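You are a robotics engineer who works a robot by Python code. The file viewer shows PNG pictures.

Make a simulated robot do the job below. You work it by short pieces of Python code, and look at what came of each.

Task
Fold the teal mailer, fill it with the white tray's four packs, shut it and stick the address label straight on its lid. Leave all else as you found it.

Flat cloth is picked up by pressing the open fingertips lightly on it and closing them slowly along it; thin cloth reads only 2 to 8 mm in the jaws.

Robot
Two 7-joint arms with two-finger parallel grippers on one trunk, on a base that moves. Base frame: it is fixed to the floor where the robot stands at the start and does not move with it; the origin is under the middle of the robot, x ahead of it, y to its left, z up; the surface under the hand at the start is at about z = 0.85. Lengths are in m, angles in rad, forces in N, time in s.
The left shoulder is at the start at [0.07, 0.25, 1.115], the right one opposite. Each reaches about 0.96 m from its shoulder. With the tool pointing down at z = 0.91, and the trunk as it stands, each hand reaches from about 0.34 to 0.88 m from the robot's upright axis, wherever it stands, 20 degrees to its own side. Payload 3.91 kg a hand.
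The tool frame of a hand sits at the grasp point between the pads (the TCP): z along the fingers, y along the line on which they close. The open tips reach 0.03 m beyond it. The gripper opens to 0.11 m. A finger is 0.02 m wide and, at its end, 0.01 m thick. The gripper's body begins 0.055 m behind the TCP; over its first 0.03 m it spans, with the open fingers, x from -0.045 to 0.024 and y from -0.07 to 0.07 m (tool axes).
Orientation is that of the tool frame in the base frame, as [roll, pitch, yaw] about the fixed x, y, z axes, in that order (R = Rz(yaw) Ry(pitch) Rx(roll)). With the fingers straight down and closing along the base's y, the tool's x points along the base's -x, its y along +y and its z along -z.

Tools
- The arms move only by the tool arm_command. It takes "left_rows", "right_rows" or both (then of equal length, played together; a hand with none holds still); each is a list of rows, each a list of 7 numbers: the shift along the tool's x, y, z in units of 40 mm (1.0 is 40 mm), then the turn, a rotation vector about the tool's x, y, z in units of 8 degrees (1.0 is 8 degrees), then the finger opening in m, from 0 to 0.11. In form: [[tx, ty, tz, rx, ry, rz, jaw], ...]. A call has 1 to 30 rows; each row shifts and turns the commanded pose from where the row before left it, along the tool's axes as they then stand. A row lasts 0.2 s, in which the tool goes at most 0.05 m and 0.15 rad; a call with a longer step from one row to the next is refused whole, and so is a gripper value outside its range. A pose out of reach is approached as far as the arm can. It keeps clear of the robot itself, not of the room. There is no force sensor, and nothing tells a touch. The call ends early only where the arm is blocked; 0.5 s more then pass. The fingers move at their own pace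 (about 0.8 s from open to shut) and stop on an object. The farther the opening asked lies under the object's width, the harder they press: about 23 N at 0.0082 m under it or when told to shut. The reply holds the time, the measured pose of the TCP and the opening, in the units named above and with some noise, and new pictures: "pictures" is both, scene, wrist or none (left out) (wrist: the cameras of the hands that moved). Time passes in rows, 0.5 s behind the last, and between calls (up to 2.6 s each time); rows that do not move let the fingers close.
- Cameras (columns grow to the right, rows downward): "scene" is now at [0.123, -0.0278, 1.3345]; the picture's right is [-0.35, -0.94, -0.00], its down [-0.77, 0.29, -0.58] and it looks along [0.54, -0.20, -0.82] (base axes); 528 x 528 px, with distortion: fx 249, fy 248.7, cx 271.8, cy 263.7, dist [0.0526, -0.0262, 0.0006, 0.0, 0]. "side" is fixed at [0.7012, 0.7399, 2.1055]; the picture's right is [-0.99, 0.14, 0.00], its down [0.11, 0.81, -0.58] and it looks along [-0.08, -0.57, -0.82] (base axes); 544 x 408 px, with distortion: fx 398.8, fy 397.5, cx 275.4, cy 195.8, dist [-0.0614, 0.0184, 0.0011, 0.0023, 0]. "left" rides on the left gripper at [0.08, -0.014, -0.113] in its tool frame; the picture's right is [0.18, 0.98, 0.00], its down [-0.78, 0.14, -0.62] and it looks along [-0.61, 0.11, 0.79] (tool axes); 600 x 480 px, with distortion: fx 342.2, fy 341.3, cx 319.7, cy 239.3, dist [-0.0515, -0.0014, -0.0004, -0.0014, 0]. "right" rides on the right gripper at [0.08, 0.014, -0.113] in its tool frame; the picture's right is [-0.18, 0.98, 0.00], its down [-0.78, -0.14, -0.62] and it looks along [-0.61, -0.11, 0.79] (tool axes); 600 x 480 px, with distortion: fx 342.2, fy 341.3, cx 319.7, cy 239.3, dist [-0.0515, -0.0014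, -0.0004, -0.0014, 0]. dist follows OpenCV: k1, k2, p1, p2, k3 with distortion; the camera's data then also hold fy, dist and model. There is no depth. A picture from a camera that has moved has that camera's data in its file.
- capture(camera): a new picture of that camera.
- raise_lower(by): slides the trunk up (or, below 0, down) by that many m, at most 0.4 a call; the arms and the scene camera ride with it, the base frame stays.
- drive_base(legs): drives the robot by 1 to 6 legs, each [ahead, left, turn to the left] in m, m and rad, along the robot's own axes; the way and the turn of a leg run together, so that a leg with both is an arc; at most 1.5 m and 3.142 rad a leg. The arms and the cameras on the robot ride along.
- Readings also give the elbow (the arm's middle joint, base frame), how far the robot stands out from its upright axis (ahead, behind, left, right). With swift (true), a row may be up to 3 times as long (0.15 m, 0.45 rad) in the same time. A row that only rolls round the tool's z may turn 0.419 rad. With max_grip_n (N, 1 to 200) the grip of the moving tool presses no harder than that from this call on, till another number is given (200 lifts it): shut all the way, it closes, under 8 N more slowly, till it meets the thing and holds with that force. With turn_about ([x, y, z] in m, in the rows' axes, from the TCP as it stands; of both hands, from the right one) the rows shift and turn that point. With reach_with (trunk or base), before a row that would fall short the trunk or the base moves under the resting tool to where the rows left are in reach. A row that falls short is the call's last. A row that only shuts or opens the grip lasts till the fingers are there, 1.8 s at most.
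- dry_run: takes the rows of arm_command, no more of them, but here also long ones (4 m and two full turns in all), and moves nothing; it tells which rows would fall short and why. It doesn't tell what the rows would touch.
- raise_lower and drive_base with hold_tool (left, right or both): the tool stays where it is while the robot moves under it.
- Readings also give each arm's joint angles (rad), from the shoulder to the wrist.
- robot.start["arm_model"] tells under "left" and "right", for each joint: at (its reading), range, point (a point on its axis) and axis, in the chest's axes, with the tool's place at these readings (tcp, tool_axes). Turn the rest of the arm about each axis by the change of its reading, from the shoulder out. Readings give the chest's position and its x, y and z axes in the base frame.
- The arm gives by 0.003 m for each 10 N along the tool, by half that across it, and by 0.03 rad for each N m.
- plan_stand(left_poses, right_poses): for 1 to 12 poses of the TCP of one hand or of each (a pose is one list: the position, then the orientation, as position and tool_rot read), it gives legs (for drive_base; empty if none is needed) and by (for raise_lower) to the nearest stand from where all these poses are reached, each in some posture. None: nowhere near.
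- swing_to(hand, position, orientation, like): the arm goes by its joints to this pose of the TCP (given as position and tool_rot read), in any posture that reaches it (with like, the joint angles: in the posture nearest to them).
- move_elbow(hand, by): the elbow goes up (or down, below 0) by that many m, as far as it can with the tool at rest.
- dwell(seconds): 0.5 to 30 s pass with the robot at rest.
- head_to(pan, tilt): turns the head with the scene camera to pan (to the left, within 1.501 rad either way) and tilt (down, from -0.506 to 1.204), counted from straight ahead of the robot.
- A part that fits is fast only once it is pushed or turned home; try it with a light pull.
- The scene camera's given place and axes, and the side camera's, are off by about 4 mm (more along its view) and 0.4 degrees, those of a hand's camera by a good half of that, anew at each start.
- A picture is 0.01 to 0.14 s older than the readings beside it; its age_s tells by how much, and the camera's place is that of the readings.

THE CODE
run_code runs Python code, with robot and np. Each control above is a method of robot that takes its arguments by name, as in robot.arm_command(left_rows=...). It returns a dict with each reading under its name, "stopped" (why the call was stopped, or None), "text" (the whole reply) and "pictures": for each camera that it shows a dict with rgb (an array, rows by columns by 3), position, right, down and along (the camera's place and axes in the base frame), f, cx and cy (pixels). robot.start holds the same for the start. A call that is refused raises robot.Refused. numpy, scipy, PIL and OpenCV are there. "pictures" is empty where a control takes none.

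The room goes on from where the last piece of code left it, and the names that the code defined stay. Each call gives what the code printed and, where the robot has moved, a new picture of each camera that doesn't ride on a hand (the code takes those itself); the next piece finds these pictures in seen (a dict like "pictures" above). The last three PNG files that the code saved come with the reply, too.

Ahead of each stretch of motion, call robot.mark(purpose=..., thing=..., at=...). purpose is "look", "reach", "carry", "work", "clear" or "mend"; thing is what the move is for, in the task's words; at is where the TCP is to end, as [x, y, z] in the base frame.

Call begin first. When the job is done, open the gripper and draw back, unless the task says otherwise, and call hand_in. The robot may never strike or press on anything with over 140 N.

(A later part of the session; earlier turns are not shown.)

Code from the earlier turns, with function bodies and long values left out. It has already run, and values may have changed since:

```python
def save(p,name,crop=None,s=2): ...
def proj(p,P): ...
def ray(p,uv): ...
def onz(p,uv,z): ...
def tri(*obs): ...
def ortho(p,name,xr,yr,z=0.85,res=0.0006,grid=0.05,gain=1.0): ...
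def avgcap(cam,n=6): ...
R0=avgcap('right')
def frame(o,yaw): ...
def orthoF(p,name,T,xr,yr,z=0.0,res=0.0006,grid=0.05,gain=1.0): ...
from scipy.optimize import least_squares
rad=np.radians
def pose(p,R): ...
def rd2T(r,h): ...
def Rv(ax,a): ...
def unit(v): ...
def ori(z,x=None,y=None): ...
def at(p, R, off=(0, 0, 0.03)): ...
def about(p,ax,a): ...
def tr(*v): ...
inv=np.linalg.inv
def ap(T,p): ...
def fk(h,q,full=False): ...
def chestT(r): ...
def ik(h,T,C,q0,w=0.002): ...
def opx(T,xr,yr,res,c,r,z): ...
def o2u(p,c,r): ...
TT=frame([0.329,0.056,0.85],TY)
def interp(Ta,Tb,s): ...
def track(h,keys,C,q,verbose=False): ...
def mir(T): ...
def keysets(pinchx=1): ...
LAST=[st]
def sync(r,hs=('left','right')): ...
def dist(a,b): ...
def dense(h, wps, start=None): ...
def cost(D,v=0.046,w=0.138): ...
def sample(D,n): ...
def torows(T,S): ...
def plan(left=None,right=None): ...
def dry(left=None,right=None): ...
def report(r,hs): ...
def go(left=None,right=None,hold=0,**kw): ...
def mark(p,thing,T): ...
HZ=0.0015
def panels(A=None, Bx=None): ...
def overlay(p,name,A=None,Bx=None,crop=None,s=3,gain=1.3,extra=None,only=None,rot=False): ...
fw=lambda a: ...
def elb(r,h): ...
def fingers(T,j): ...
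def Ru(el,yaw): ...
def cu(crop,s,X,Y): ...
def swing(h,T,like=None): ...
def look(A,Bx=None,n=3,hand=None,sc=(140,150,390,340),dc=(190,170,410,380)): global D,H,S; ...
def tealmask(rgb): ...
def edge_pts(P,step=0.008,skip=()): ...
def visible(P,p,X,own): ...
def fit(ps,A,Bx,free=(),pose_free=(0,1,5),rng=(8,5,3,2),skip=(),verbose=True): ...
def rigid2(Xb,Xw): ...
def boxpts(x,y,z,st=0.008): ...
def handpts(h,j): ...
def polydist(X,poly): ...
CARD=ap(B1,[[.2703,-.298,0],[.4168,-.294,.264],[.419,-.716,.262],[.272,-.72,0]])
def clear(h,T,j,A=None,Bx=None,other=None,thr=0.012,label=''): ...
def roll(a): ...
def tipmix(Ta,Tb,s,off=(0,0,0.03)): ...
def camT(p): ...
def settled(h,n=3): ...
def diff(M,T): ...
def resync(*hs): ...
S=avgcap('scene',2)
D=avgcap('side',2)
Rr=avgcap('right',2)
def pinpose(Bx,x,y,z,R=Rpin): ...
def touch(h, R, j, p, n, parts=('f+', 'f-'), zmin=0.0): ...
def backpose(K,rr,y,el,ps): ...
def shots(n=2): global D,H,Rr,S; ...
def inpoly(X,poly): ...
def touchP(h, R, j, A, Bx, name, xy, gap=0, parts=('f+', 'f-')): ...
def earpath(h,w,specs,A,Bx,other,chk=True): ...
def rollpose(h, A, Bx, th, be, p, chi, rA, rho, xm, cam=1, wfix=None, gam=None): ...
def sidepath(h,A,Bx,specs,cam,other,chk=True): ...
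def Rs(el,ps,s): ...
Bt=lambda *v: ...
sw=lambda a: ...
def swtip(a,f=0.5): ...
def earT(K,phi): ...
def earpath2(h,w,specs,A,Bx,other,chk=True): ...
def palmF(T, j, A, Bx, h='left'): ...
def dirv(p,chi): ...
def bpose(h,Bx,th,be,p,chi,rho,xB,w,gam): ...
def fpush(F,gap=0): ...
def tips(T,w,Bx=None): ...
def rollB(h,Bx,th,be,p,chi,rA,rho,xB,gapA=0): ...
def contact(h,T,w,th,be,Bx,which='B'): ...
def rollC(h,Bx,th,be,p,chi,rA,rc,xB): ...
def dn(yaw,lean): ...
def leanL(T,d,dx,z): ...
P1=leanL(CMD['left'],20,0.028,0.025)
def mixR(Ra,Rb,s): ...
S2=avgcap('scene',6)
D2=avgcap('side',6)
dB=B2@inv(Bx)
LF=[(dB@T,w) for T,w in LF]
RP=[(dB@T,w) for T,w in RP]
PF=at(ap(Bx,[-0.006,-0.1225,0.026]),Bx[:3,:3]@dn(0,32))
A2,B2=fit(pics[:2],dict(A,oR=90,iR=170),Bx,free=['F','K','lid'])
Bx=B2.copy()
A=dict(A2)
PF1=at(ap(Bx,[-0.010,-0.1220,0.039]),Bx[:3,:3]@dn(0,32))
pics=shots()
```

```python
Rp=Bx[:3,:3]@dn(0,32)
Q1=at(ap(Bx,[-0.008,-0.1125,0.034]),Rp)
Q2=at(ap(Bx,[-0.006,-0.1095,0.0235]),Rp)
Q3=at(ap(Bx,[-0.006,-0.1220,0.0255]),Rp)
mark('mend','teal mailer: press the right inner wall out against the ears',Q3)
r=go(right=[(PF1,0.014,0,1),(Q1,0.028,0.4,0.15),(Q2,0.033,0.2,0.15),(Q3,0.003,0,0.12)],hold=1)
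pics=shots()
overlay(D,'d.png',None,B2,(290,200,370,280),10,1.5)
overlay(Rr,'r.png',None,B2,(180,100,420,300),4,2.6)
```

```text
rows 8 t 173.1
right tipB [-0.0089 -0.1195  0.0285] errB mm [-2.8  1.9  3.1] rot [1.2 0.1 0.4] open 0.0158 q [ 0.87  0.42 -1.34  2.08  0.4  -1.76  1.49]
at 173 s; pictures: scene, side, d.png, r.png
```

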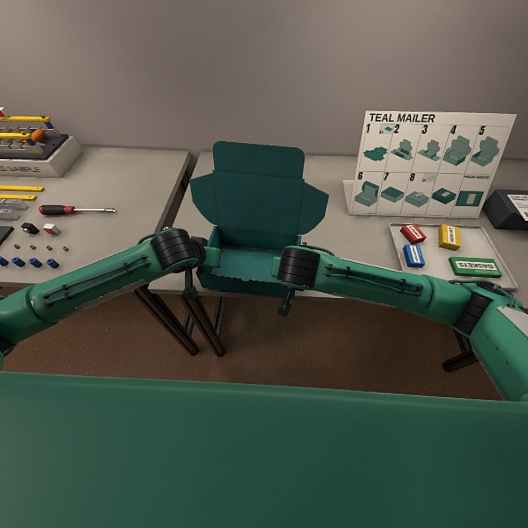

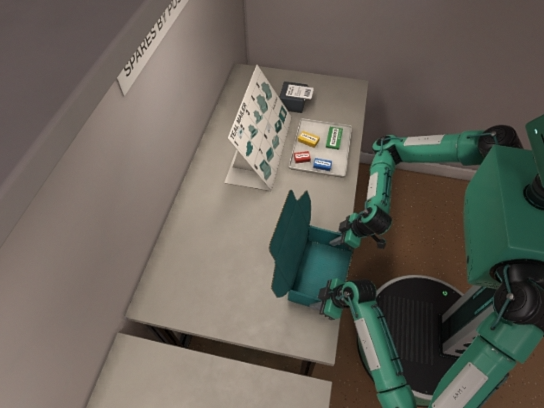

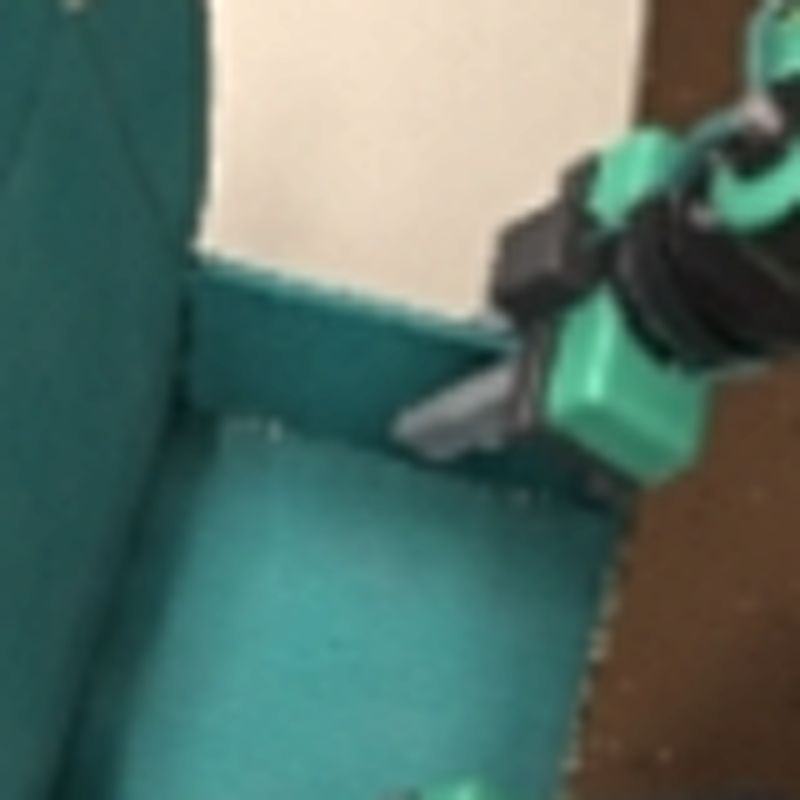

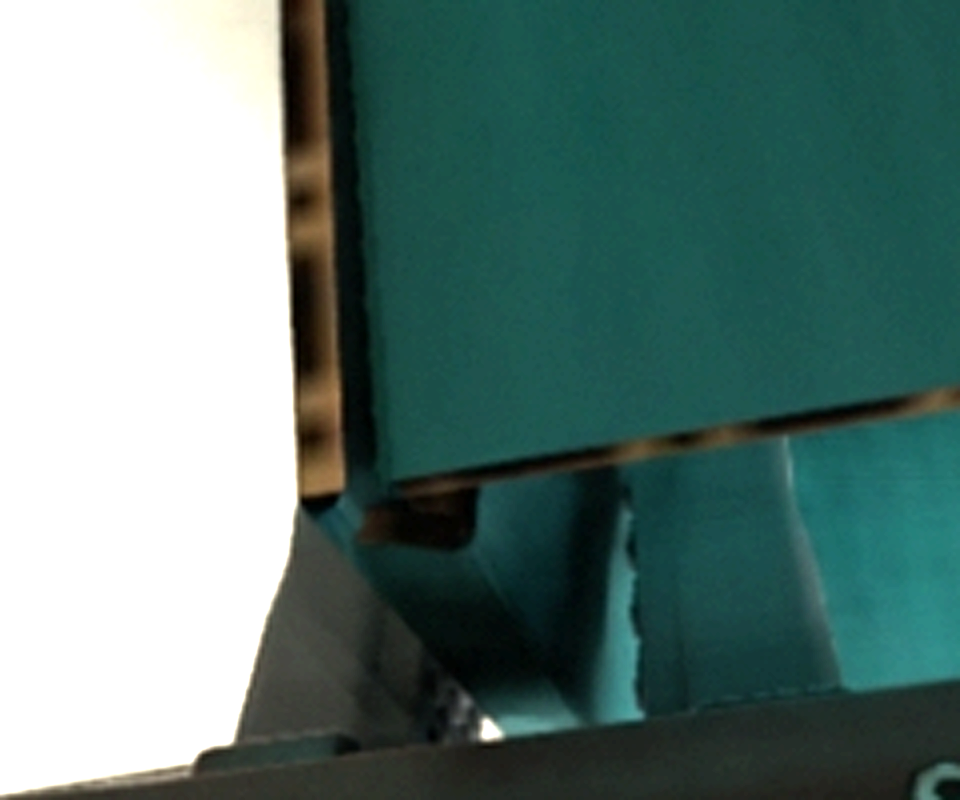

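```python
Q4=at(ap(Bx,[-0.008,-0.1220,0.0325]),Rp)
r=go(right=[(Q4,0.0,0,0.2)],hold=2)
print(r['left_opening'],report(r,['left']))
pics=shots()
overlay(D,'d.png',None,B2,(290,200,370,280),10,1.5)
overlay(Rr,'r.png',None,B2,(180,100,420,300),4,2.6)
```

```text
rows 3 t 174.4
right tipB [-0.0103 -0.1245  0.0293] errB mm [-2.2 -2.3 -3.1] rot [-0.5  0.3  0. ] open 0.0086 q [ 0.87  0.41 -1.34  2.08  0.4  -1.79  1.49]
left tipB [-0.0001  0.1211  0.0236] errB mm [-1.3 -3.   3.6] rot [-0.3 -0.2  0. ] open 0.0093 q [ 0.65  0.84 -1.01  2.17  0.52 -1.41  1.01]
0.0093 None
at 174 s; pictures: scene, side, d.png, r.png
```

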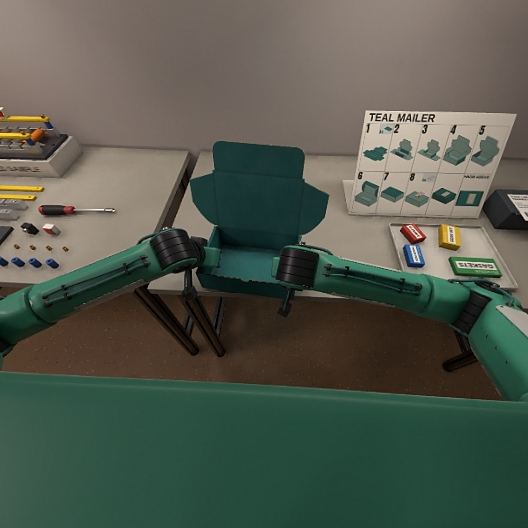

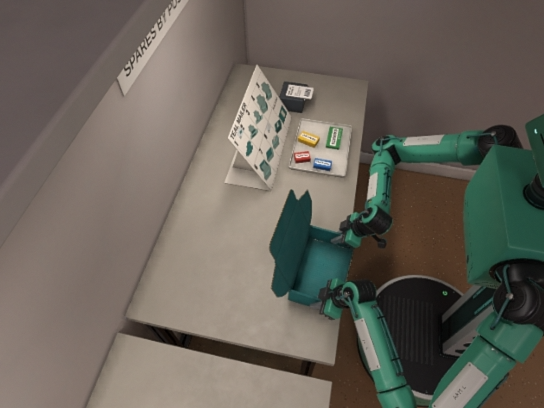

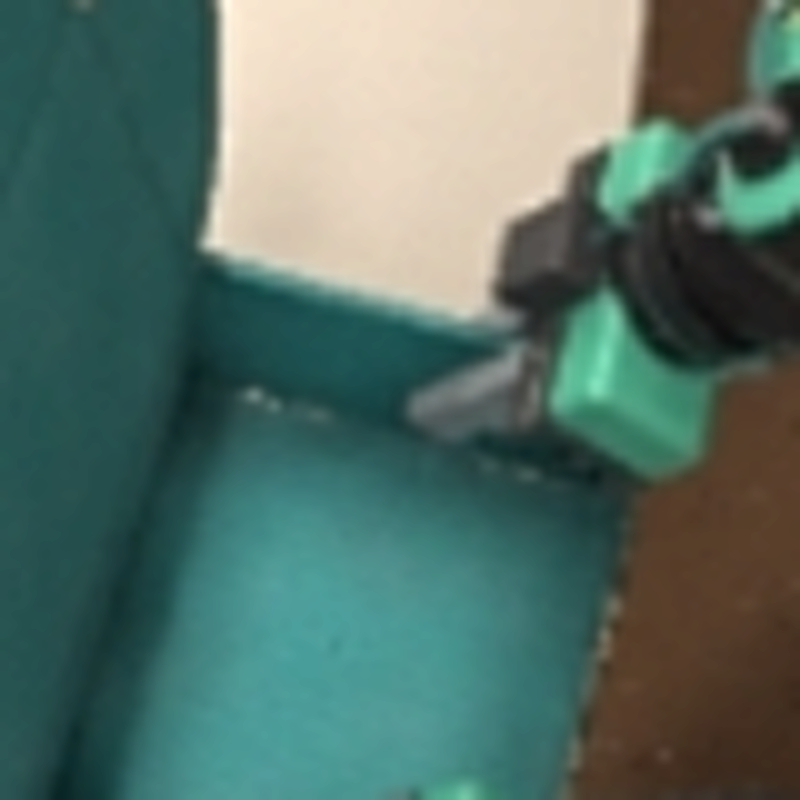

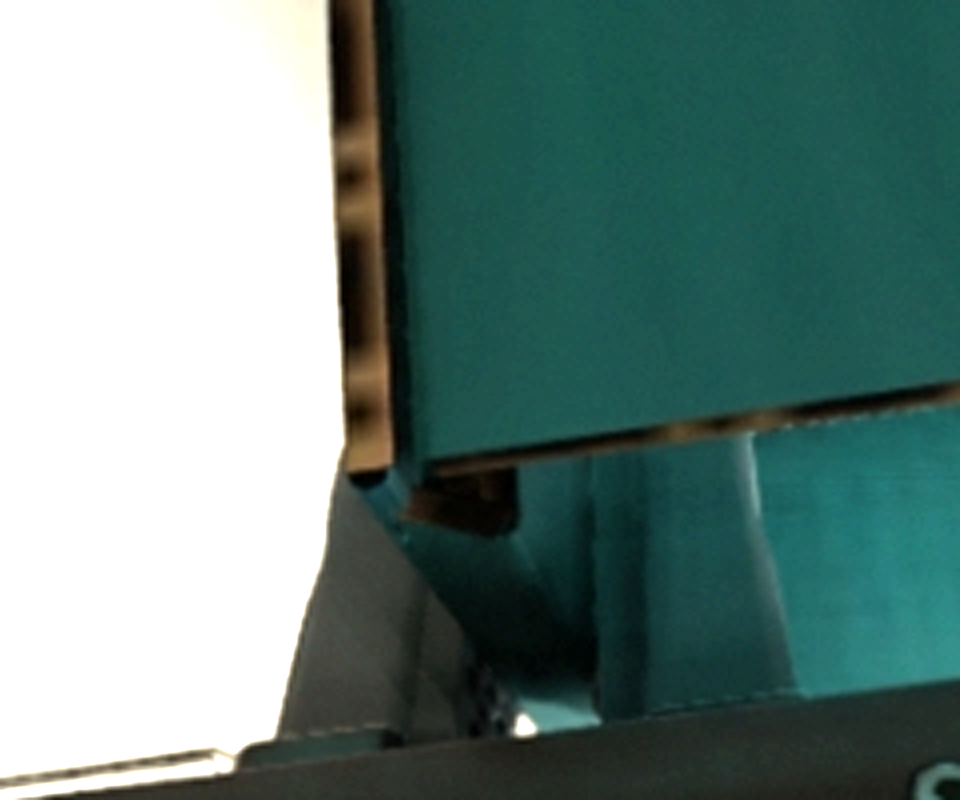

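```python
Q5=at(ap(Bx,[-0.001,-0.1228,0.002]),Rp)
mark('work','teal mailer: press the right inner wall top down',Q5)
r=go(right=[(at(ap(Bx,[-0.007,-0.1228,0.027]),Rp),0.004,0,0.3),(Q5,0.004,0,0.2)],hold=1)
r=go(right=[(Q5,0.0,0,1)])
print(tips(settled('right',1)[0],0.009,Bx),ap(inv(Bx)@settled('right',1)[0],[[.02,0,-.055]]))
pics=shots()
overlay(D,'d.png',None,B2,(290,200,370,280),10,1.5)
overlay(Rr,'r.png',None,B2,(180,130,420,330),4,2.6)
```

```text
rows 6 t 175.8
right tipB [-0.0078 -0.1237  0.0144] errB mm [-6.3 -1.  12.7] rot [0.2 1.1 0.1] open 0.0092 q [ 0.86  0.42 -1.35  2.05  0.4  -1.74  1.48]
rows 1 t 176.4
right tipB [-0.0077 -0.1238  0.0144] errB mm [-6.2 -1.  12.7] rot [0.  1.1 0. ] open 0.0095 q [ 0.86  0.42 -1.35  2.05  0.4  -1.74  1.48]
[[-0.0087 -0.1132  0.0159]
 [-0.0086 -0.1322  0.0159]] [[-0.0695 -0.123   0.0785]]
at 176 s; pictures: scene, side, d.png, r.png
```

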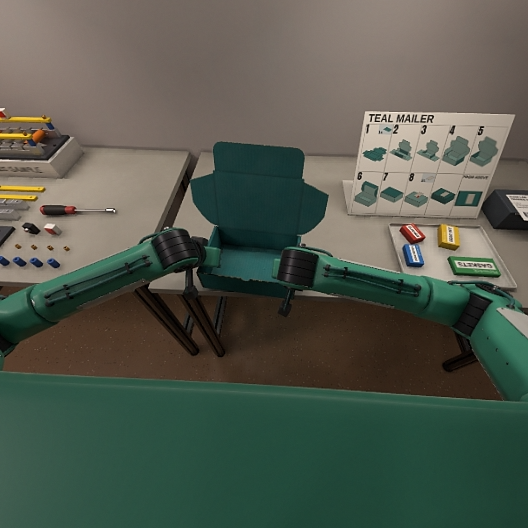

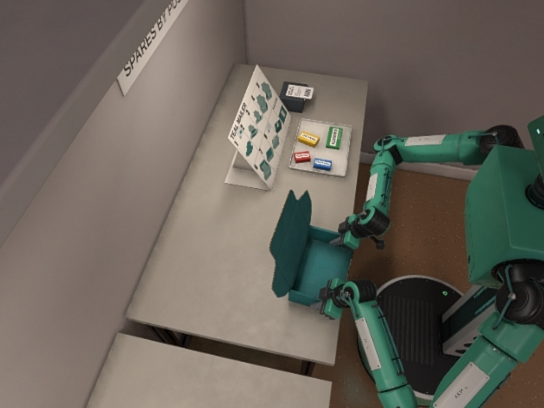

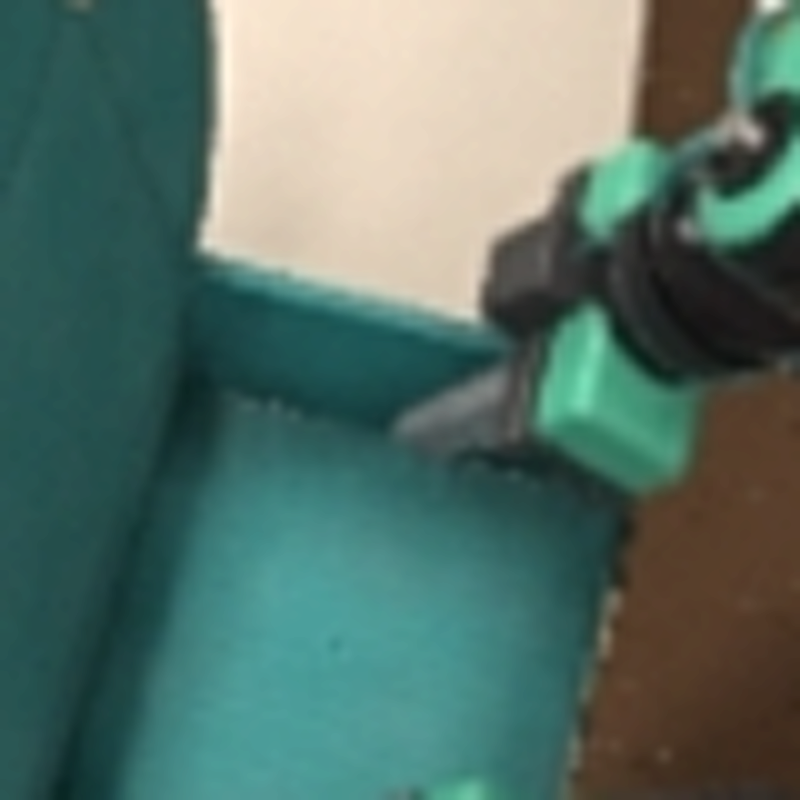

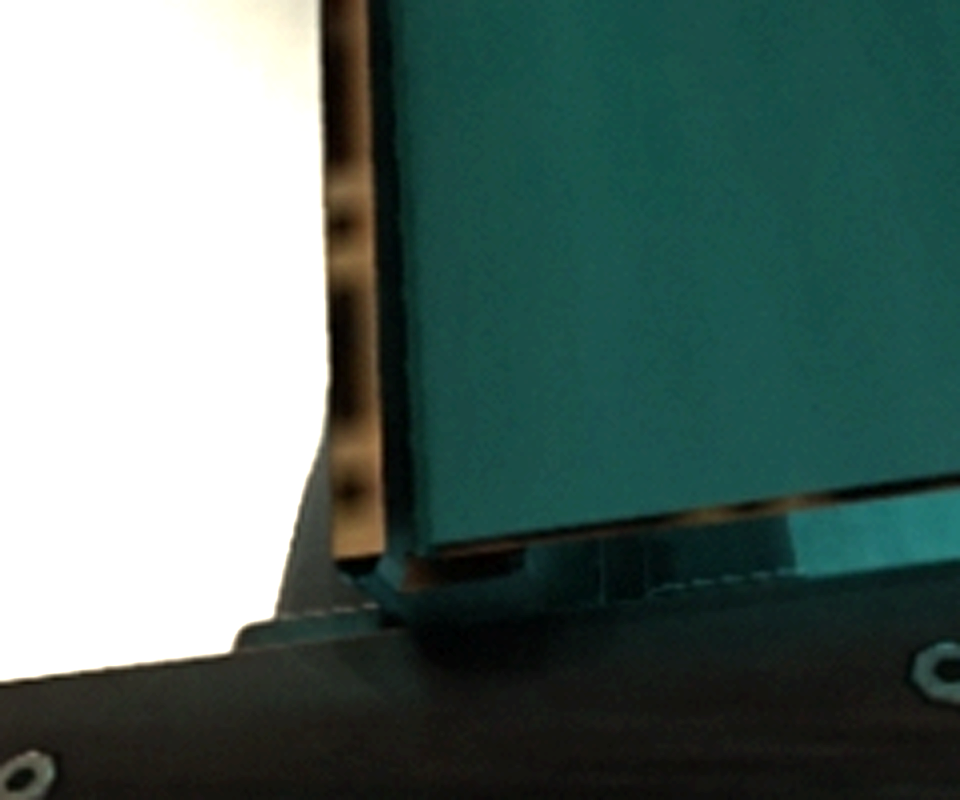

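```python
print('robot in TT',ap(inv(TT),[-0.0592,0.3066,0.85]),'card',np.round(ap(inv(TT),CARD),3))
def flapP(h,Bx,lid,al,gam=32,u=0.102,s=0.022,K=90,back=0,A0=None):
    n='L' if h=='left' else 'R';sg=1 if h=='left' else -1
    P,TS=panels({'K':K,'lid':lid,'d'+n:al},Bx);W=TS['d'+n]
    uh=W[:3,0];sh=sg*W[:3,1];g=rad(gam);d=-(np.cos(g)*uh+np.sin(g)*sh)
    R=ori(d,x=np.cos(g)*sh-np.sin(g)*uh)
    return at(ap(W,[.156+u,sg*(.114+s),HZ])-d*back,R)
r=LAST[0];C=chestT(r)
def BT(x,y,yaw): return TT@frame([x,y,0],rad(yaw))
for cand in [(0.11,0.184,0),(0.12,0.14,0),(0.13,0.11,0)]:
    Bc=BT(*cand);print('=====',cand)
    for h in('left','right'):
        q=np.array(r[h+'_joint angles'])
        keys=[('up',at(ap(Bc,[0.0,0.2*(1 if h=='left' else -1),0.22]),Bc[:3,:3]@dn(0,15))),('pre',flapP(h,Bc,-18,5,back=0.06))]+[('%d/%d'%(l,a_),flapP(h,Bc,l,a_)) for l,a_ in[(-18,5),(-8,50),(10,100),(35,100),(56,98)]]+[('out',flapP(h,Bc,56,92,back=0.06))]
        _=track(h,keys,C,q,True)
        for (l,a_),k in zip([(-18,5),(-18,5),(-8,50),(10,100),(35,100),(56,98),(56,92)],keys[1:]):
            clear(h,k[1],0.004,dict(F=90,K=90,lid=l,dL=a_,dR=a_,oL=90,oR=90,iL=180,iR=180,eFL=90,eFR=90,eKL=90,eKR=90),Bc,thr=0.02,label='    '+k[0])
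```

```text
robot in TT [-0.4509  0.1011  0.    ] card [[ 0.326 -0.126  0.   ]
 [ 0.473 -0.122  0.264]
 [ 0.475 -0.544  0.262]
 [ 0.328 -0.548  0.   ]]
===== (0.11, 0.184, 0)
up         err 0.0000 q [ 1.11  0.89 -0.85  2.02  1.22 -1.86  0.92] elbowB [-0.2   0.48  0.28]
pre        err 0.0000 q [ 1.28  0.61 -0.91  1.1   1.75 -1.85 -0.86] elbowB [-0.12  0.4   0.3 ]
-18/5      err 0.0000 q [ 1.21  0.61 -0.96  1.19  1.76 -1.74 -0.83] elbowB [-0.12  0.4   0.28]
-8/50      err 0.0000 q [ 1.15  0.84 -1.03  1.79  1.36 -1.39  0.17] elbowB [-0.18  0.47  0.28]
10/100     err 0.0000 q [ 1.05  0.74 -1.11  2.15  0.58 -1.68  1.32] elbowB [-0.17  0.44  0.24]
35/100     err 0.0000 q [ 0.85  0.82 -1.29  2.32 -0.12 -1.55  1.54] elbowB [-0.22  0.46  0.2 ]
56/98      err 0.0000 q [ 0.66  0.83 -1.43  2.23 -0.77 -1.45  1.75] elbowB [-0.27  0.47  0.16]
out        err 0.0000 q [ 0.57  0.9  -1.48  2.35 -0.89 -1.46  1.66] elbowB [-0.3   0.48  0.16]
    pre f+/dL 14, f-/dL 14
    -18/5 f+/lid 12, f+/dL 0, f-/lid 12, f-/dL 1
    -8/50 f+/lid 12, f+/dL 0, f-/lid 12, f-/dL 0
    10/100 f+/lid 12, f+/dL 0, f-/lid 10, f-/dL 0
    35/100 f+/lid 12, f+/dL 0, f-/lid 10, f-/dL 0
    56/98 f+/lid 12, f+/dL 0, f-/lid 10, f-/dL 0
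    out f+/dL 14, f-/dL 14
up         err 0.0000 q [ 1.27  0.56 -1.07  1.97  1.19 -1.89  1.23] elbowB [-0.1  -0.52  0.29]
pre        err 0.0000 q [ 1.31  0.41 -1.01  1.15  1.76 -1.69 -0.65] elbowB [-0.08 -0.46  0.3 ]
-18/5      err 0.0000 q [ 1.25  0.39 -1.06  1.2   1.73 -1.6  -0.63] elbowB [-0.08 -0.45  0.28]
-8/50      err 0.0000 q [ 1.25  0.54 -1.17  1.75  1.23 -1.39  0.45] elbowB [-0.1  -0.51  0.28]
10/100     err 0.0000 q [ 1.21  0.36 -1.32  1.97  0.55 -1.81  1.53] elbowB [-0.08 -0.44  0.26]
35/100     err 0.0000 q [ 1.14  0.38 -1.6   2.12 -0.03 -1.84  1.75] elbowB [-0.1  -0.45  0.23]
56/98      err 0.0000 q [ 1.02  0.37 -1.82  2.04 -0.58 -1.86  1.83] elbowB [-0.12 -0.44  0.18]
out        err 0.0000 q [ 0.91  0.39 -1.83  2.17 -0.73 -1.89  1.65] elbowB [-0.14 -0.45  0.15]
    pre f+/dR 14, f-/dR 14
    -18/5 f+/lid 12, f+/dR 0, f-/lid 12, f-/dR 0
    -8/50 f+/lid 12, f+/dR 0, f-/lid 12, f-/dR 0
    10/100 f+/lid 10, f+/dR 1, f-/lid 12, f-/dR 0
    35/100 f+/lid 10, f+/dR 0, f-/lid 12, f-/dR 0
    56/98 f+/lid 10, f+/dR 0, f-/lid 12, f-/dR 0
    out f+/dR 14, f-/dR 14
===== (0.12, 0.14, 0)
up         err 0.0000 q [ 1.14  0.78 -0.89  2.    1.19 -1.89  0.98] elbowB [-0.17  0.45  0.27]
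pre        err 0.0000 q [ 1.3   0.53 -0.93  1.08  1.74 -1.82 -0.82] elbowB [-0.1   0.37  0.3 ]
-18/5      err 0.0000 q [ 1.22  0.53 -0.98  1.16  1.73 -1.72 -0.79] elbowB [-0.11  0.37  0.28]
-8/50      err 0.0000 q [ 1.18  0.74 -1.06  1.76  1.31 -1.4   0.23] elbowB [-0.15  0.44  0.28]
10/100     err 0.0000 q [ 1.1   0.62 -1.16  2.08  0.55 -1.72  1.36] elbowB [-0.14  0.4   0.24]
35/100     err 0.0000 q [ 0.93  0.69 -1.37  2.26 -0.11 -1.63  1.56] elbowB [-0.18  0.42  0.2 ]
56/98      err 0.0000 q [ 0.77  0.71 -1.53  2.18 -0.74 -1.54  1.74] elbowB [-0.22  0.43  0.16]
out        err 0.0000 q [ 0.68  0.77 -1.57  2.31 -0.85 -1.56  1.62] elbowB [-0.25  0.44  0.15]
    pre f+/dL 14, f-/dL 14
    -18/5 f+/lid 12, f+/dL 0, f-/lid 12, f-/dL 1
    -8/50 f+/lid 12, f+/dL 0, f-/lid 12, f-/dL 0
    10/100 f+/lid 12, f+/dL 0, f-/lid 10, f-/dL 0
    35/100 f+/lid 12, f+/dL 0, f-/lid 10, f-/dL 0
    56/98 f+/lid 12, f+/dL 0, f-/lid 10, f-/dL 0
    out f+/dL 14, f-/dL 14
up         err 0.0000 q [ 1.28  0.67 -1.08  1.97  1.22 -1.84  1.15] elbowB [-0.13 -0.55  0.3 ]
pre        err 0.0000 q [ 1.33  0.46 -1.02  1.11  1.78 -1.72 -0.73] elbowB [-0.08 -0.48  0.31]
-18/5      err 0.0000 q [ 1.26  0.45 -1.06  1.17  1.76 -1.63 -0.71] elbowB [-0.09 -0.48  0.28]
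-8/50      err 0.0000 q [ 1.25  0.62 -1.16  1.74  1.28 -1.37  0.37] elbowB [-0.12 -0.54  0.29]
10/100     err 0.0000 q [ 1.19  0.46 -1.28  2.    0.56 -1.76  1.48] elbowB [-0.1  -0.48  0.26]
35/100     err 0.0000 q [ 1.09  0.5  -1.54  2.17 -0.06 -1.76  1.69] elbowB [-0.12 -0.49  0.22]
56/98      err 0.0000 q [ 0.95  0.5  -1.74  2.09 -0.64 -1.75  1.8 ] elbowB [-0.15 -0.49  0.18]
out        err 0.0000 q [ 0.85  0.54 -1.75  2.22 -0.78 -1.78  1.64] elbowB [-0.18 -0.51  0.15]
    pre f+/dR 14, f-/dR 14
    -18/5 f+/lid 12, f+/dR 0, f-/lid 12, f-/dR 0
    -8/50 f+/lid 12, f+/dR 1, f-/lid 12, f-/dR 0
    10/100 f+/lid 10, f+/dR 0, f-/lid 12, f-/dR 0
    35/100 f+/lid 10, f+/dR 0, f-/lid 12, f-/dR 0
    56/98 f+/lid 10, f+/dR 0, f-/lid 12, f-/dR 0
    out f+/dR 14, f-/dR 14
===== (0.13, 0.11, 0)
up         err 0.0000 q [ 1.16  0.7  -0.91  1.96  1.16 -1.91  1.02] elbowB [-0.15  0.43  0.27]
pre        err 0.0000 q [ 1.31  0.47 -0.94  1.03  1.72 -1.8  -0.81] elbowB [-0.09  0.35  0.3 ]
-18/5      err 0.0000 q [ 1.24  0.47 -0.99  1.11  1.71 -1.7  -0.78] elbowB [-0.09  0.35  0.28]
-8/50      err 0.0000 q [ 1.2   0.67 -1.08  1.72  1.29 -1.4   0.26] elbowB [-0.14  0.42  0.28]
10/100     err 0.0000 q [ 1.12  0.54 -1.19  2.02  0.54 -1.74  1.38] elbowB [-0.12  0.37  0.24]
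35/100     err 0.0000 q [ 0.98  0.61 -1.41  2.2  -0.1  -1.67  1.59] elbowB [-0.16  0.39  0.2 ]
56/98      err 0.0000 q [ 0.83  0.62 -1.59  2.12 -0.7  -1.59  1.74] elbowB [-0.19  0.4   0.16]
out        err 0.0000 q [ 0.74  0.67 -1.62  2.26 -0.82 -1.62  1.61] elbowB [-0.22  0.42  0.14]
    pre f+/dL 14, f-/dL 14
    -18/5 f+/lid 12, f+/dL 0, f-/lid 12, f-/dL 1
    -8/50 f+/lid 12, f+/dL 0, f-/lid 12, f-/dL 0
    10/100 f+/lid 12, f+/dL 0, f-/lid 10, f-/dL 1
    35/100 f+/lid 12, f+/dL 0, f-/lid 10, f-/dL 0
    56/98 f+/lid 12, f+/dL 0, f-/lid 10, f-/dL 0
    out f+/dL 14, f-/dL 14
up         err 0.0000 q [ 1.27  0.73 -1.07  1.96  1.23 -1.81  1.08] elbowB [-0.14 -0.57  0.31]
pre        err 0.0000 q [ 1.34  0.48 -1.02  1.05  1.78 -1.75 -0.8 ] elbowB [-0.08 -0.49  0.31]
-18/5      err 0.0000 q [ 1.27  0.48 -1.06  1.12  1.77 -1.66 -0.77] elbowB [-0.09 -0.48  0.29]
-8/50      err 0.0000 q [ 1.25  0.67 -1.15  1.72  1.31 -1.36  0.3 ] elbowB [-0.13 -0.55  0.29]
10/100     err 0.0000 q [ 1.17  0.53 -1.25  2.01  0.57 -1.72  1.43] elbowB [-0.11 -0.5   0.26]
35/100     err 0.0000 q [ 1.04  0.58 -1.48  2.19 -0.07 -1.69  1.65] elbowB [-0.14 -0.52  0.21]
56/98      err 0.0000 q [ 0.9   0.59 -1.66  2.11 -0.67 -1.65  1.78] elbowB [-0.17 -0.52  0.17]
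out        err 0.0000 q [ 0.8   0.64 -1.68  2.25 -0.79 -1.68  1.64] elbowB [-0.2  -0.54  0.15]
    pre f+/dR 14, f-/dR 14
    -18/5 f+/lid 12, f+/dR 0, f-/lid 12, f-/dR 0
    -8/50 f+/lid 12, f+/dR 0, f-/lid 12, f-/dR 0
    10/100 f+/lid 10, f+/dR 1, f-/lid 12, f-/dR 0
    35/100 f+/lid 10, f+/dR 0, f-/lid 12, f-/dR 0
    56/98 f+/lid 10, f+/dR 1, f-/lid 12, f-/dR 0
    out f+/dR 14, f-/dR 14
at 176 s; pictures: none, as the robot has not moved
```

```python
save(S2,'s.png',(380,210,520,300),8)
save(D2,'d.png',(285,112,360,184),13)
save(R0,'r.png',None,1.5)
```

```text
at 176 s; pictures: s.png, d.png, r.png
```

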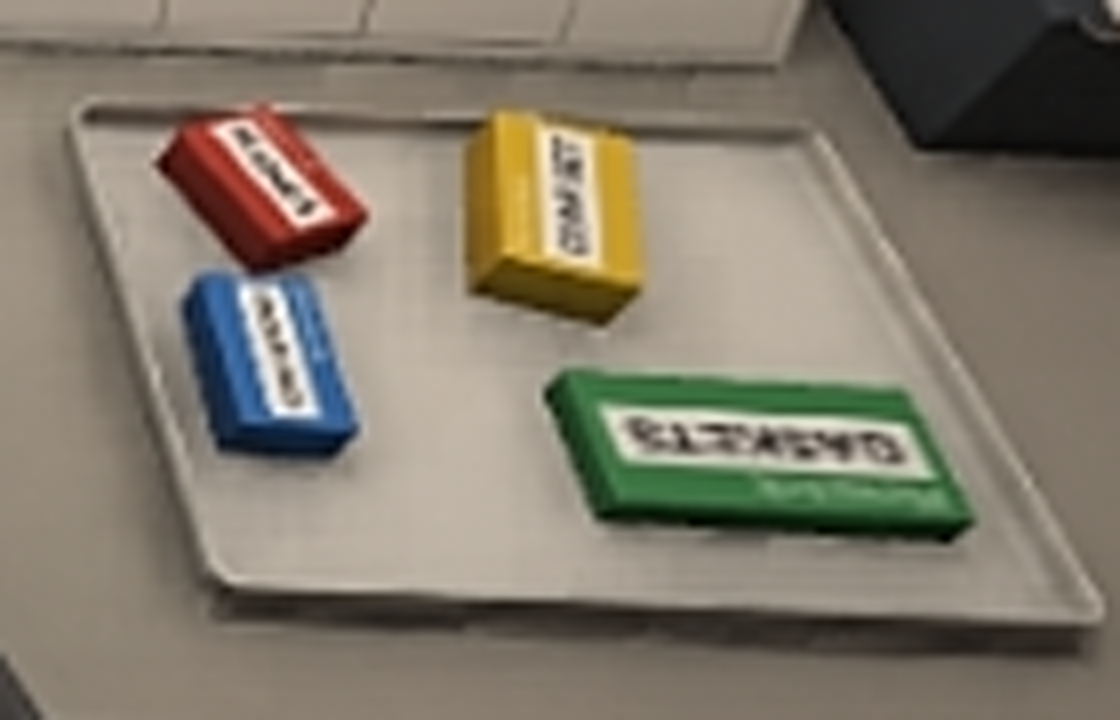

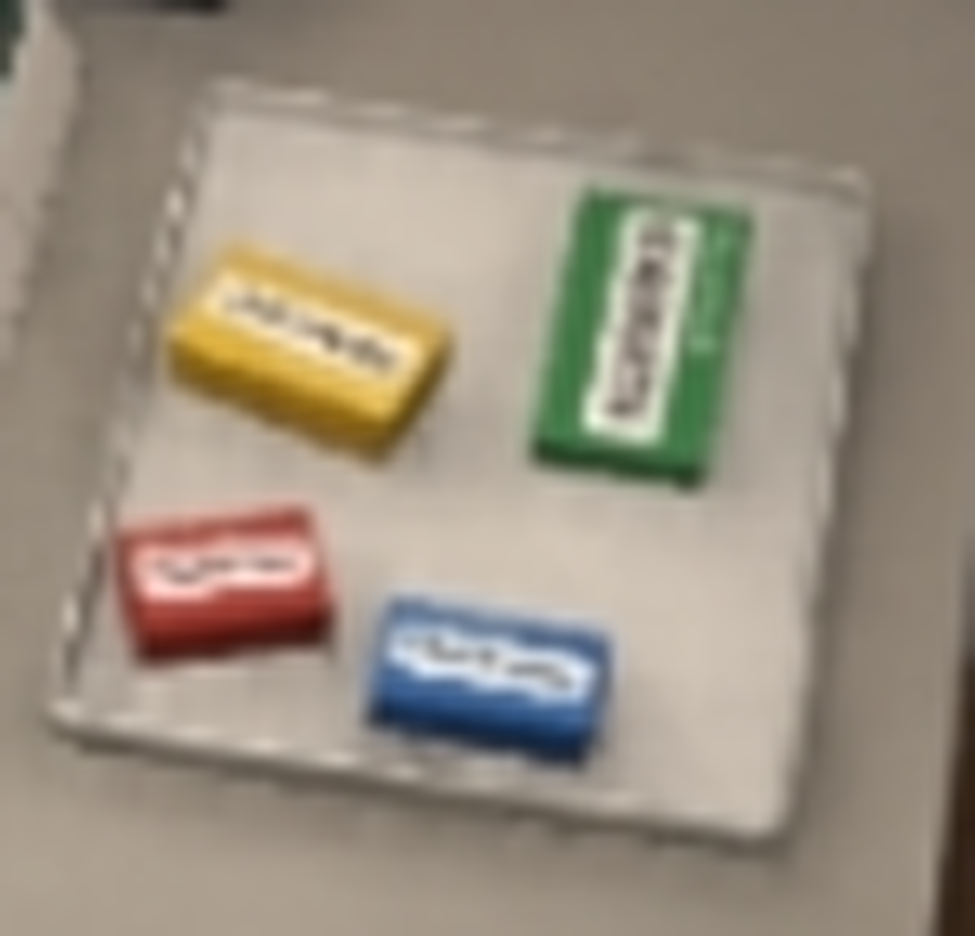

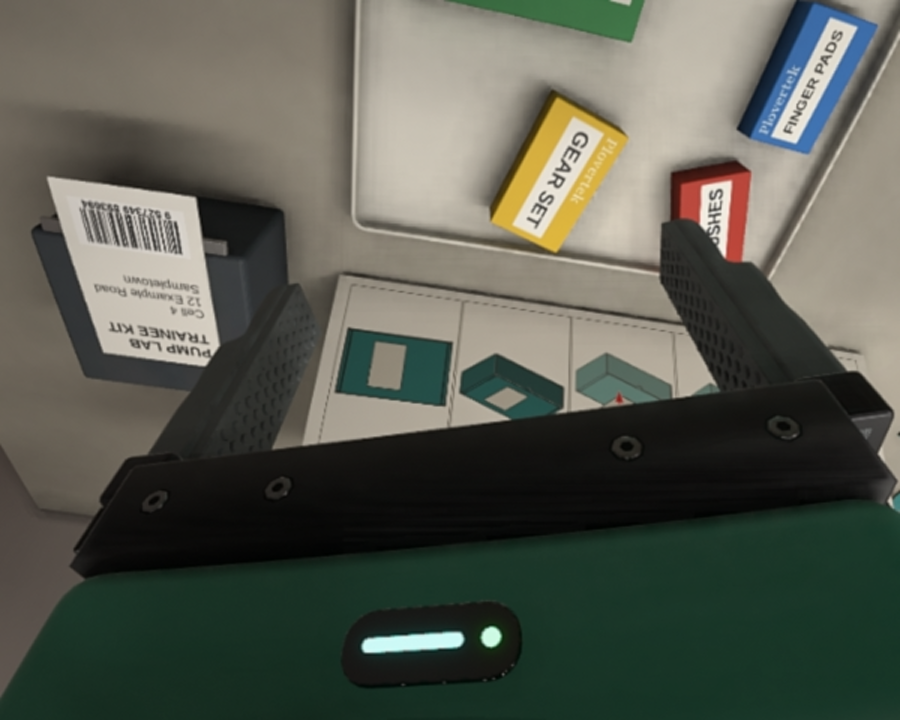

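```python
cs=lambda X,Y:cu((380,210),8,X,Y);cd=lambda X,Y:cu((285,112),13,X,Y);cr=lambda X,Y:cu((0,0),1.5,X,Y)
# corner key: (sx far=+1, sy left=+1, top=1)
OB={'red':[(S2,cs,{(1,1,1):(182,120),(1,-1,1):(265,103),(-1,-1,1):(369,215),(-1,1,1):(277,240),(1,1,0):(156,163),(-1,1,0):(250,273),(-1,-1,0):(343,250)}),(D2,cd,{(1,-1,1):(113,530),(-1,-1,1):(308,505),(-1,1,1):(333,603),(1,1,1):(130,632),(1,1,0):(140,662),(-1,1,0):(333,638)}),(R0,cr,{(-1,-1,1):(680,182),(-1,1,1):(751,172)})],
'yellow':[(S2,cs,{(1,1,1):(495,108),(1,-1,1):(625,130),(-1,-1,1):(643,287),(-1,1,1):(505,258),(1,1,0):(465,155),(-1,1,0):(470,292),(-1,-1,0):(607,325)}),(D2,cd,{(1,-1,1):(225,243),(-1,-1,1):(455,320),(-1,1,1):(388,420),(1,1,1):(165,335),(1,1,0):(175,378),(-1,1,0):(385,462)}),(R0,cr,{(-1,-1,1):(557,93),(-1,1,1):(628,133),(1,1,1):(557,252),(1,-1,1):(492,220)})],
'blue':[(S2,cs,{(1,1,1):(200,272),(1,-1,1):(308,275),(-1,-1,1):(360,428),(-1,1,1):(245,425),(1,1,0):(181,305),(-1,1,0):(220,450),(-1,-1,0):(335,458)}),(D2,cd,{(1,-1,1):(392,595),(-1,-1,1):(612,630),(-1,1,1):(592,738),(1,1,1):(365,695),(1,1,0):(368,722),(-1,1,0):(585,768)}),(R0,cr,{(-1,1,1):(877,25),(1,1,1):(808,153),(1,-1,1):(750,137)})],
'green':[(S2,cs,{(1,1,1):(565,368),(1,-1,1):(900,385),(-1,-1,1):(975,520),(-1,1,1):(618,503),(1,1,0):(545,392),(-1,1,0):(597,520),(-1,-1,0):(952,541)}),(D2,cd,{(1,-1,1):(585,183),(-1,-1,1):(755,205),(-1,1,1):(705,468),(1,1,1):(530,440),(1,1,0):(535,463),(-1,1,0):(700,488)}),(R0,cr,{(1,1,1):(632,41)})]}
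def corner(v,k,z0=0.003): return ap(TT@frame([v[0],v[1],z0],rad(v[2])),[k[0]*v[3]/2,k[1]*v[4]/2,k[2]*v[5]])
def cub(v,z0=0.003): return [np.array([corner(v,(a,b,t),z0) for a,b in((1,1),(1,-1),(-1,-1),(-1,1))]) for t in(0,1)]
PK={}
for n,ob in OB.items():
    f=lambda v:np.concatenate([proj(p,corner(v,k))-c(*uv) for p,c,d in ob for k,uv in d.items()])
    s=least_squares(f,[0.18,-0.3,0,.07,.05,.02],loss='soft_l1',x_scale=[1,1,500,1,1,1]);PK[n]=s.x
    print(n,np.round(s.x,4),'res',np.round(np.abs(s.fun).mean(),2),np.round(np.abs(s.fun).max(),1))
ex=sum([cub(v) for v in PK.values()],[])
overlay(S2,'s.png',None,Bx,(380,210,520,300),8,1.0,extra=ex)
overlay(R0,'r.png',None,Bx,None,1.5,1.0,extra=ex)
print('tray',[np.round(ap(inv(TT),tri((S2,cs(*a_)),(D2,cd(*b_)))[0]),3) for a_,b_ in[((72,103),(50,712)),((812,122),(215,82)),((1108,612),(872,178)),((218,585),(785,835))]])
```

```text
red [ 0.2337 -0.3045 19.411   0.0647  0.0416  0.0221] res 0.47 1.3
yellow [  0.2219  -0.4089 -15.3672   0.081    0.0469   0.0233] res 0.62 1.4
blue [ 0.144  -0.2837 -1.7879  0.0689  0.0391  0.0209] res 0.56 1.3
green [ 0.1177 -0.4451  0.0016  0.0549  0.1172  0.013 ] res 0.45 1.0
tray [array([ 0.279, -0.244,  0.013]), array([ 0.278, -0.527,  0.017]), array([ 0.054, -0.53 ,  0.016]), array([ 0.051, -0.244,  0.013])]
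at 176 s; pictures: s.png, r.png
```

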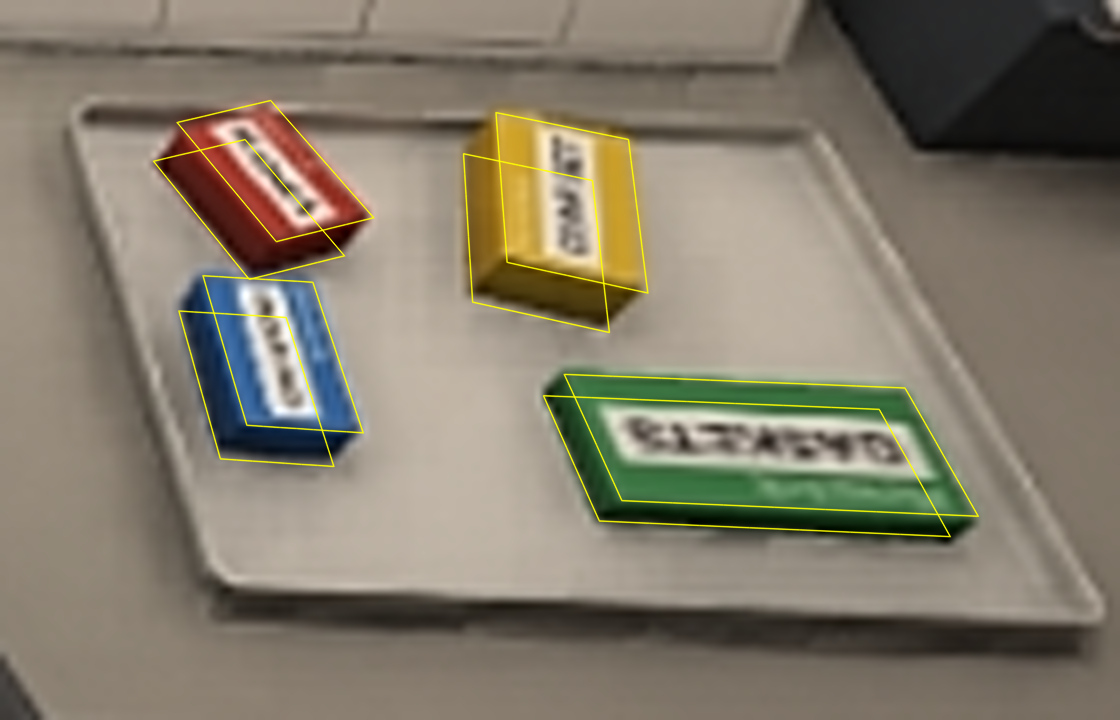

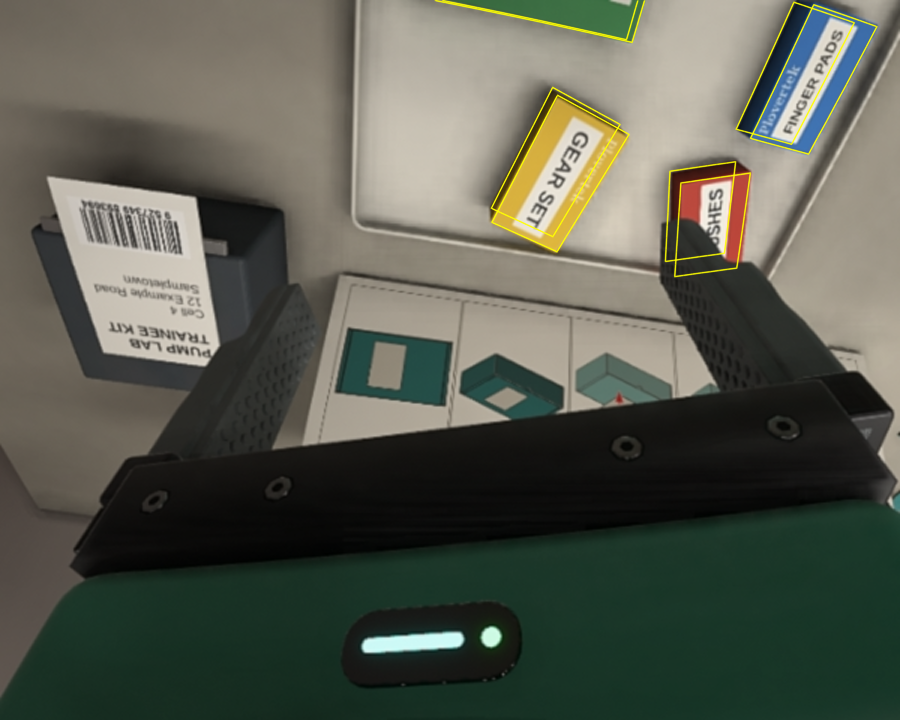

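```python
Bn=BT(0.118,0.15,0)
dB=Bn@inv(Bx)
Ra=at(ap(Bx,[-0.008,-0.1232,0.0175]),Rp);La=tr(0,0,-0.0005)@P1
up=tr(0,0,0.003)
mark('carry','teal mailer: set it square and fully on the table',dB@Ra)
r=go(left=[(La,0,0,0.3)],right=[(Ra,0,0,0.3)])
r=go(left=[(up@La,0,0.4,0.3),(up@dB@La,0,0.2,0.4),(dB@La,0,0,0.3)],right=[(up@Ra,0,0.4,0.3),(up@dB@Ra,0,0.2,0.4),(dB@Ra,0,0,0.3)])
mark('work','teal mailer: check that the right inner wall holds',tr(0,0,0.008)@dB@Ra)
r=go(right=[(dB@Ra,0.016,0,1),(tr(0,0,0.008)@dB@Ra,0.022,0,0.5)],hold=1)
pics=shots()
A.update(oR=90,iR=180,eFR=90,eKR=90)
A2,B2=fit(pics[:2],A,Bn,free=['F','K','lid','dL','dR','tuck'])
overlay(S,'s.png',A2,B2,(180,110,380,310),5,1.5)
overlay(D,'d.png',None,B2,(240,170,370,320),7,1.5)
overlay(Rr,'r.png',None,B2,(180,100,420,330),4,2.6)
```

```text
rows 2 t 177.3
left tipB [0.0007 0.1211 0.0242] errB mm [-0.7 -3.  -0.4] rot [-0.1 -0.5 -0.1] open 0.0093 q [ 0.65  0.84 -1.01  2.17  0.51 -1.41  1.01]
right tipB [-0.0089 -0.1234  0.016 ] errB mm [-0.6 -0.  -1.2] rot [-0.3  0.8 -0.3] open 0.0095 q [ 0.86  0.42 -1.35  2.06  0.39 -1.77  1.5 ]
rows 5 t 178.7
left tipB [0.0298 0.0909 0.0252] errB mm [ 0.4 -2.3  0.6] rot [-0.1 -0.4 -0.2] open 0.0093 q [ 0.7   0.7  -1.03  2.08  0.46 -1.52  1.08]
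right tipB [ 0.0402 -0.1552  0.0161] errB mm [-2.2 -1.1 -1.1] rot [-0.2  0.9 -0.4] open 0.0095 q [ 0.9   0.53 -1.32  2.01  0.48 -1.59  1.34]
rows 2 t 179.2
right tipB [ 0.0412 -0.156   0.0238] errB mm [-1.5 -2.1 -1.6] rot [-0.3  0.2  0.5] open 0.022 q [ 0.91  0.53 -1.31  2.03  0.48 -1.6   1.33]
fit: n [154, 127] med res 0.22 pose in table [0.1198 0.1507 0.    ] rpy [ 0.    0.   -1.12] {'F': np.float64(89.1), 'K': np.float64(90.7), 'lid': np.float64(-18.8), 'dL': np.float64(1.7), 'dR': np.float64(5.5), 'tuck': np.float64(0.0)}
at 179 s; pictures: scene, side, s.png, d.png, r.png
```

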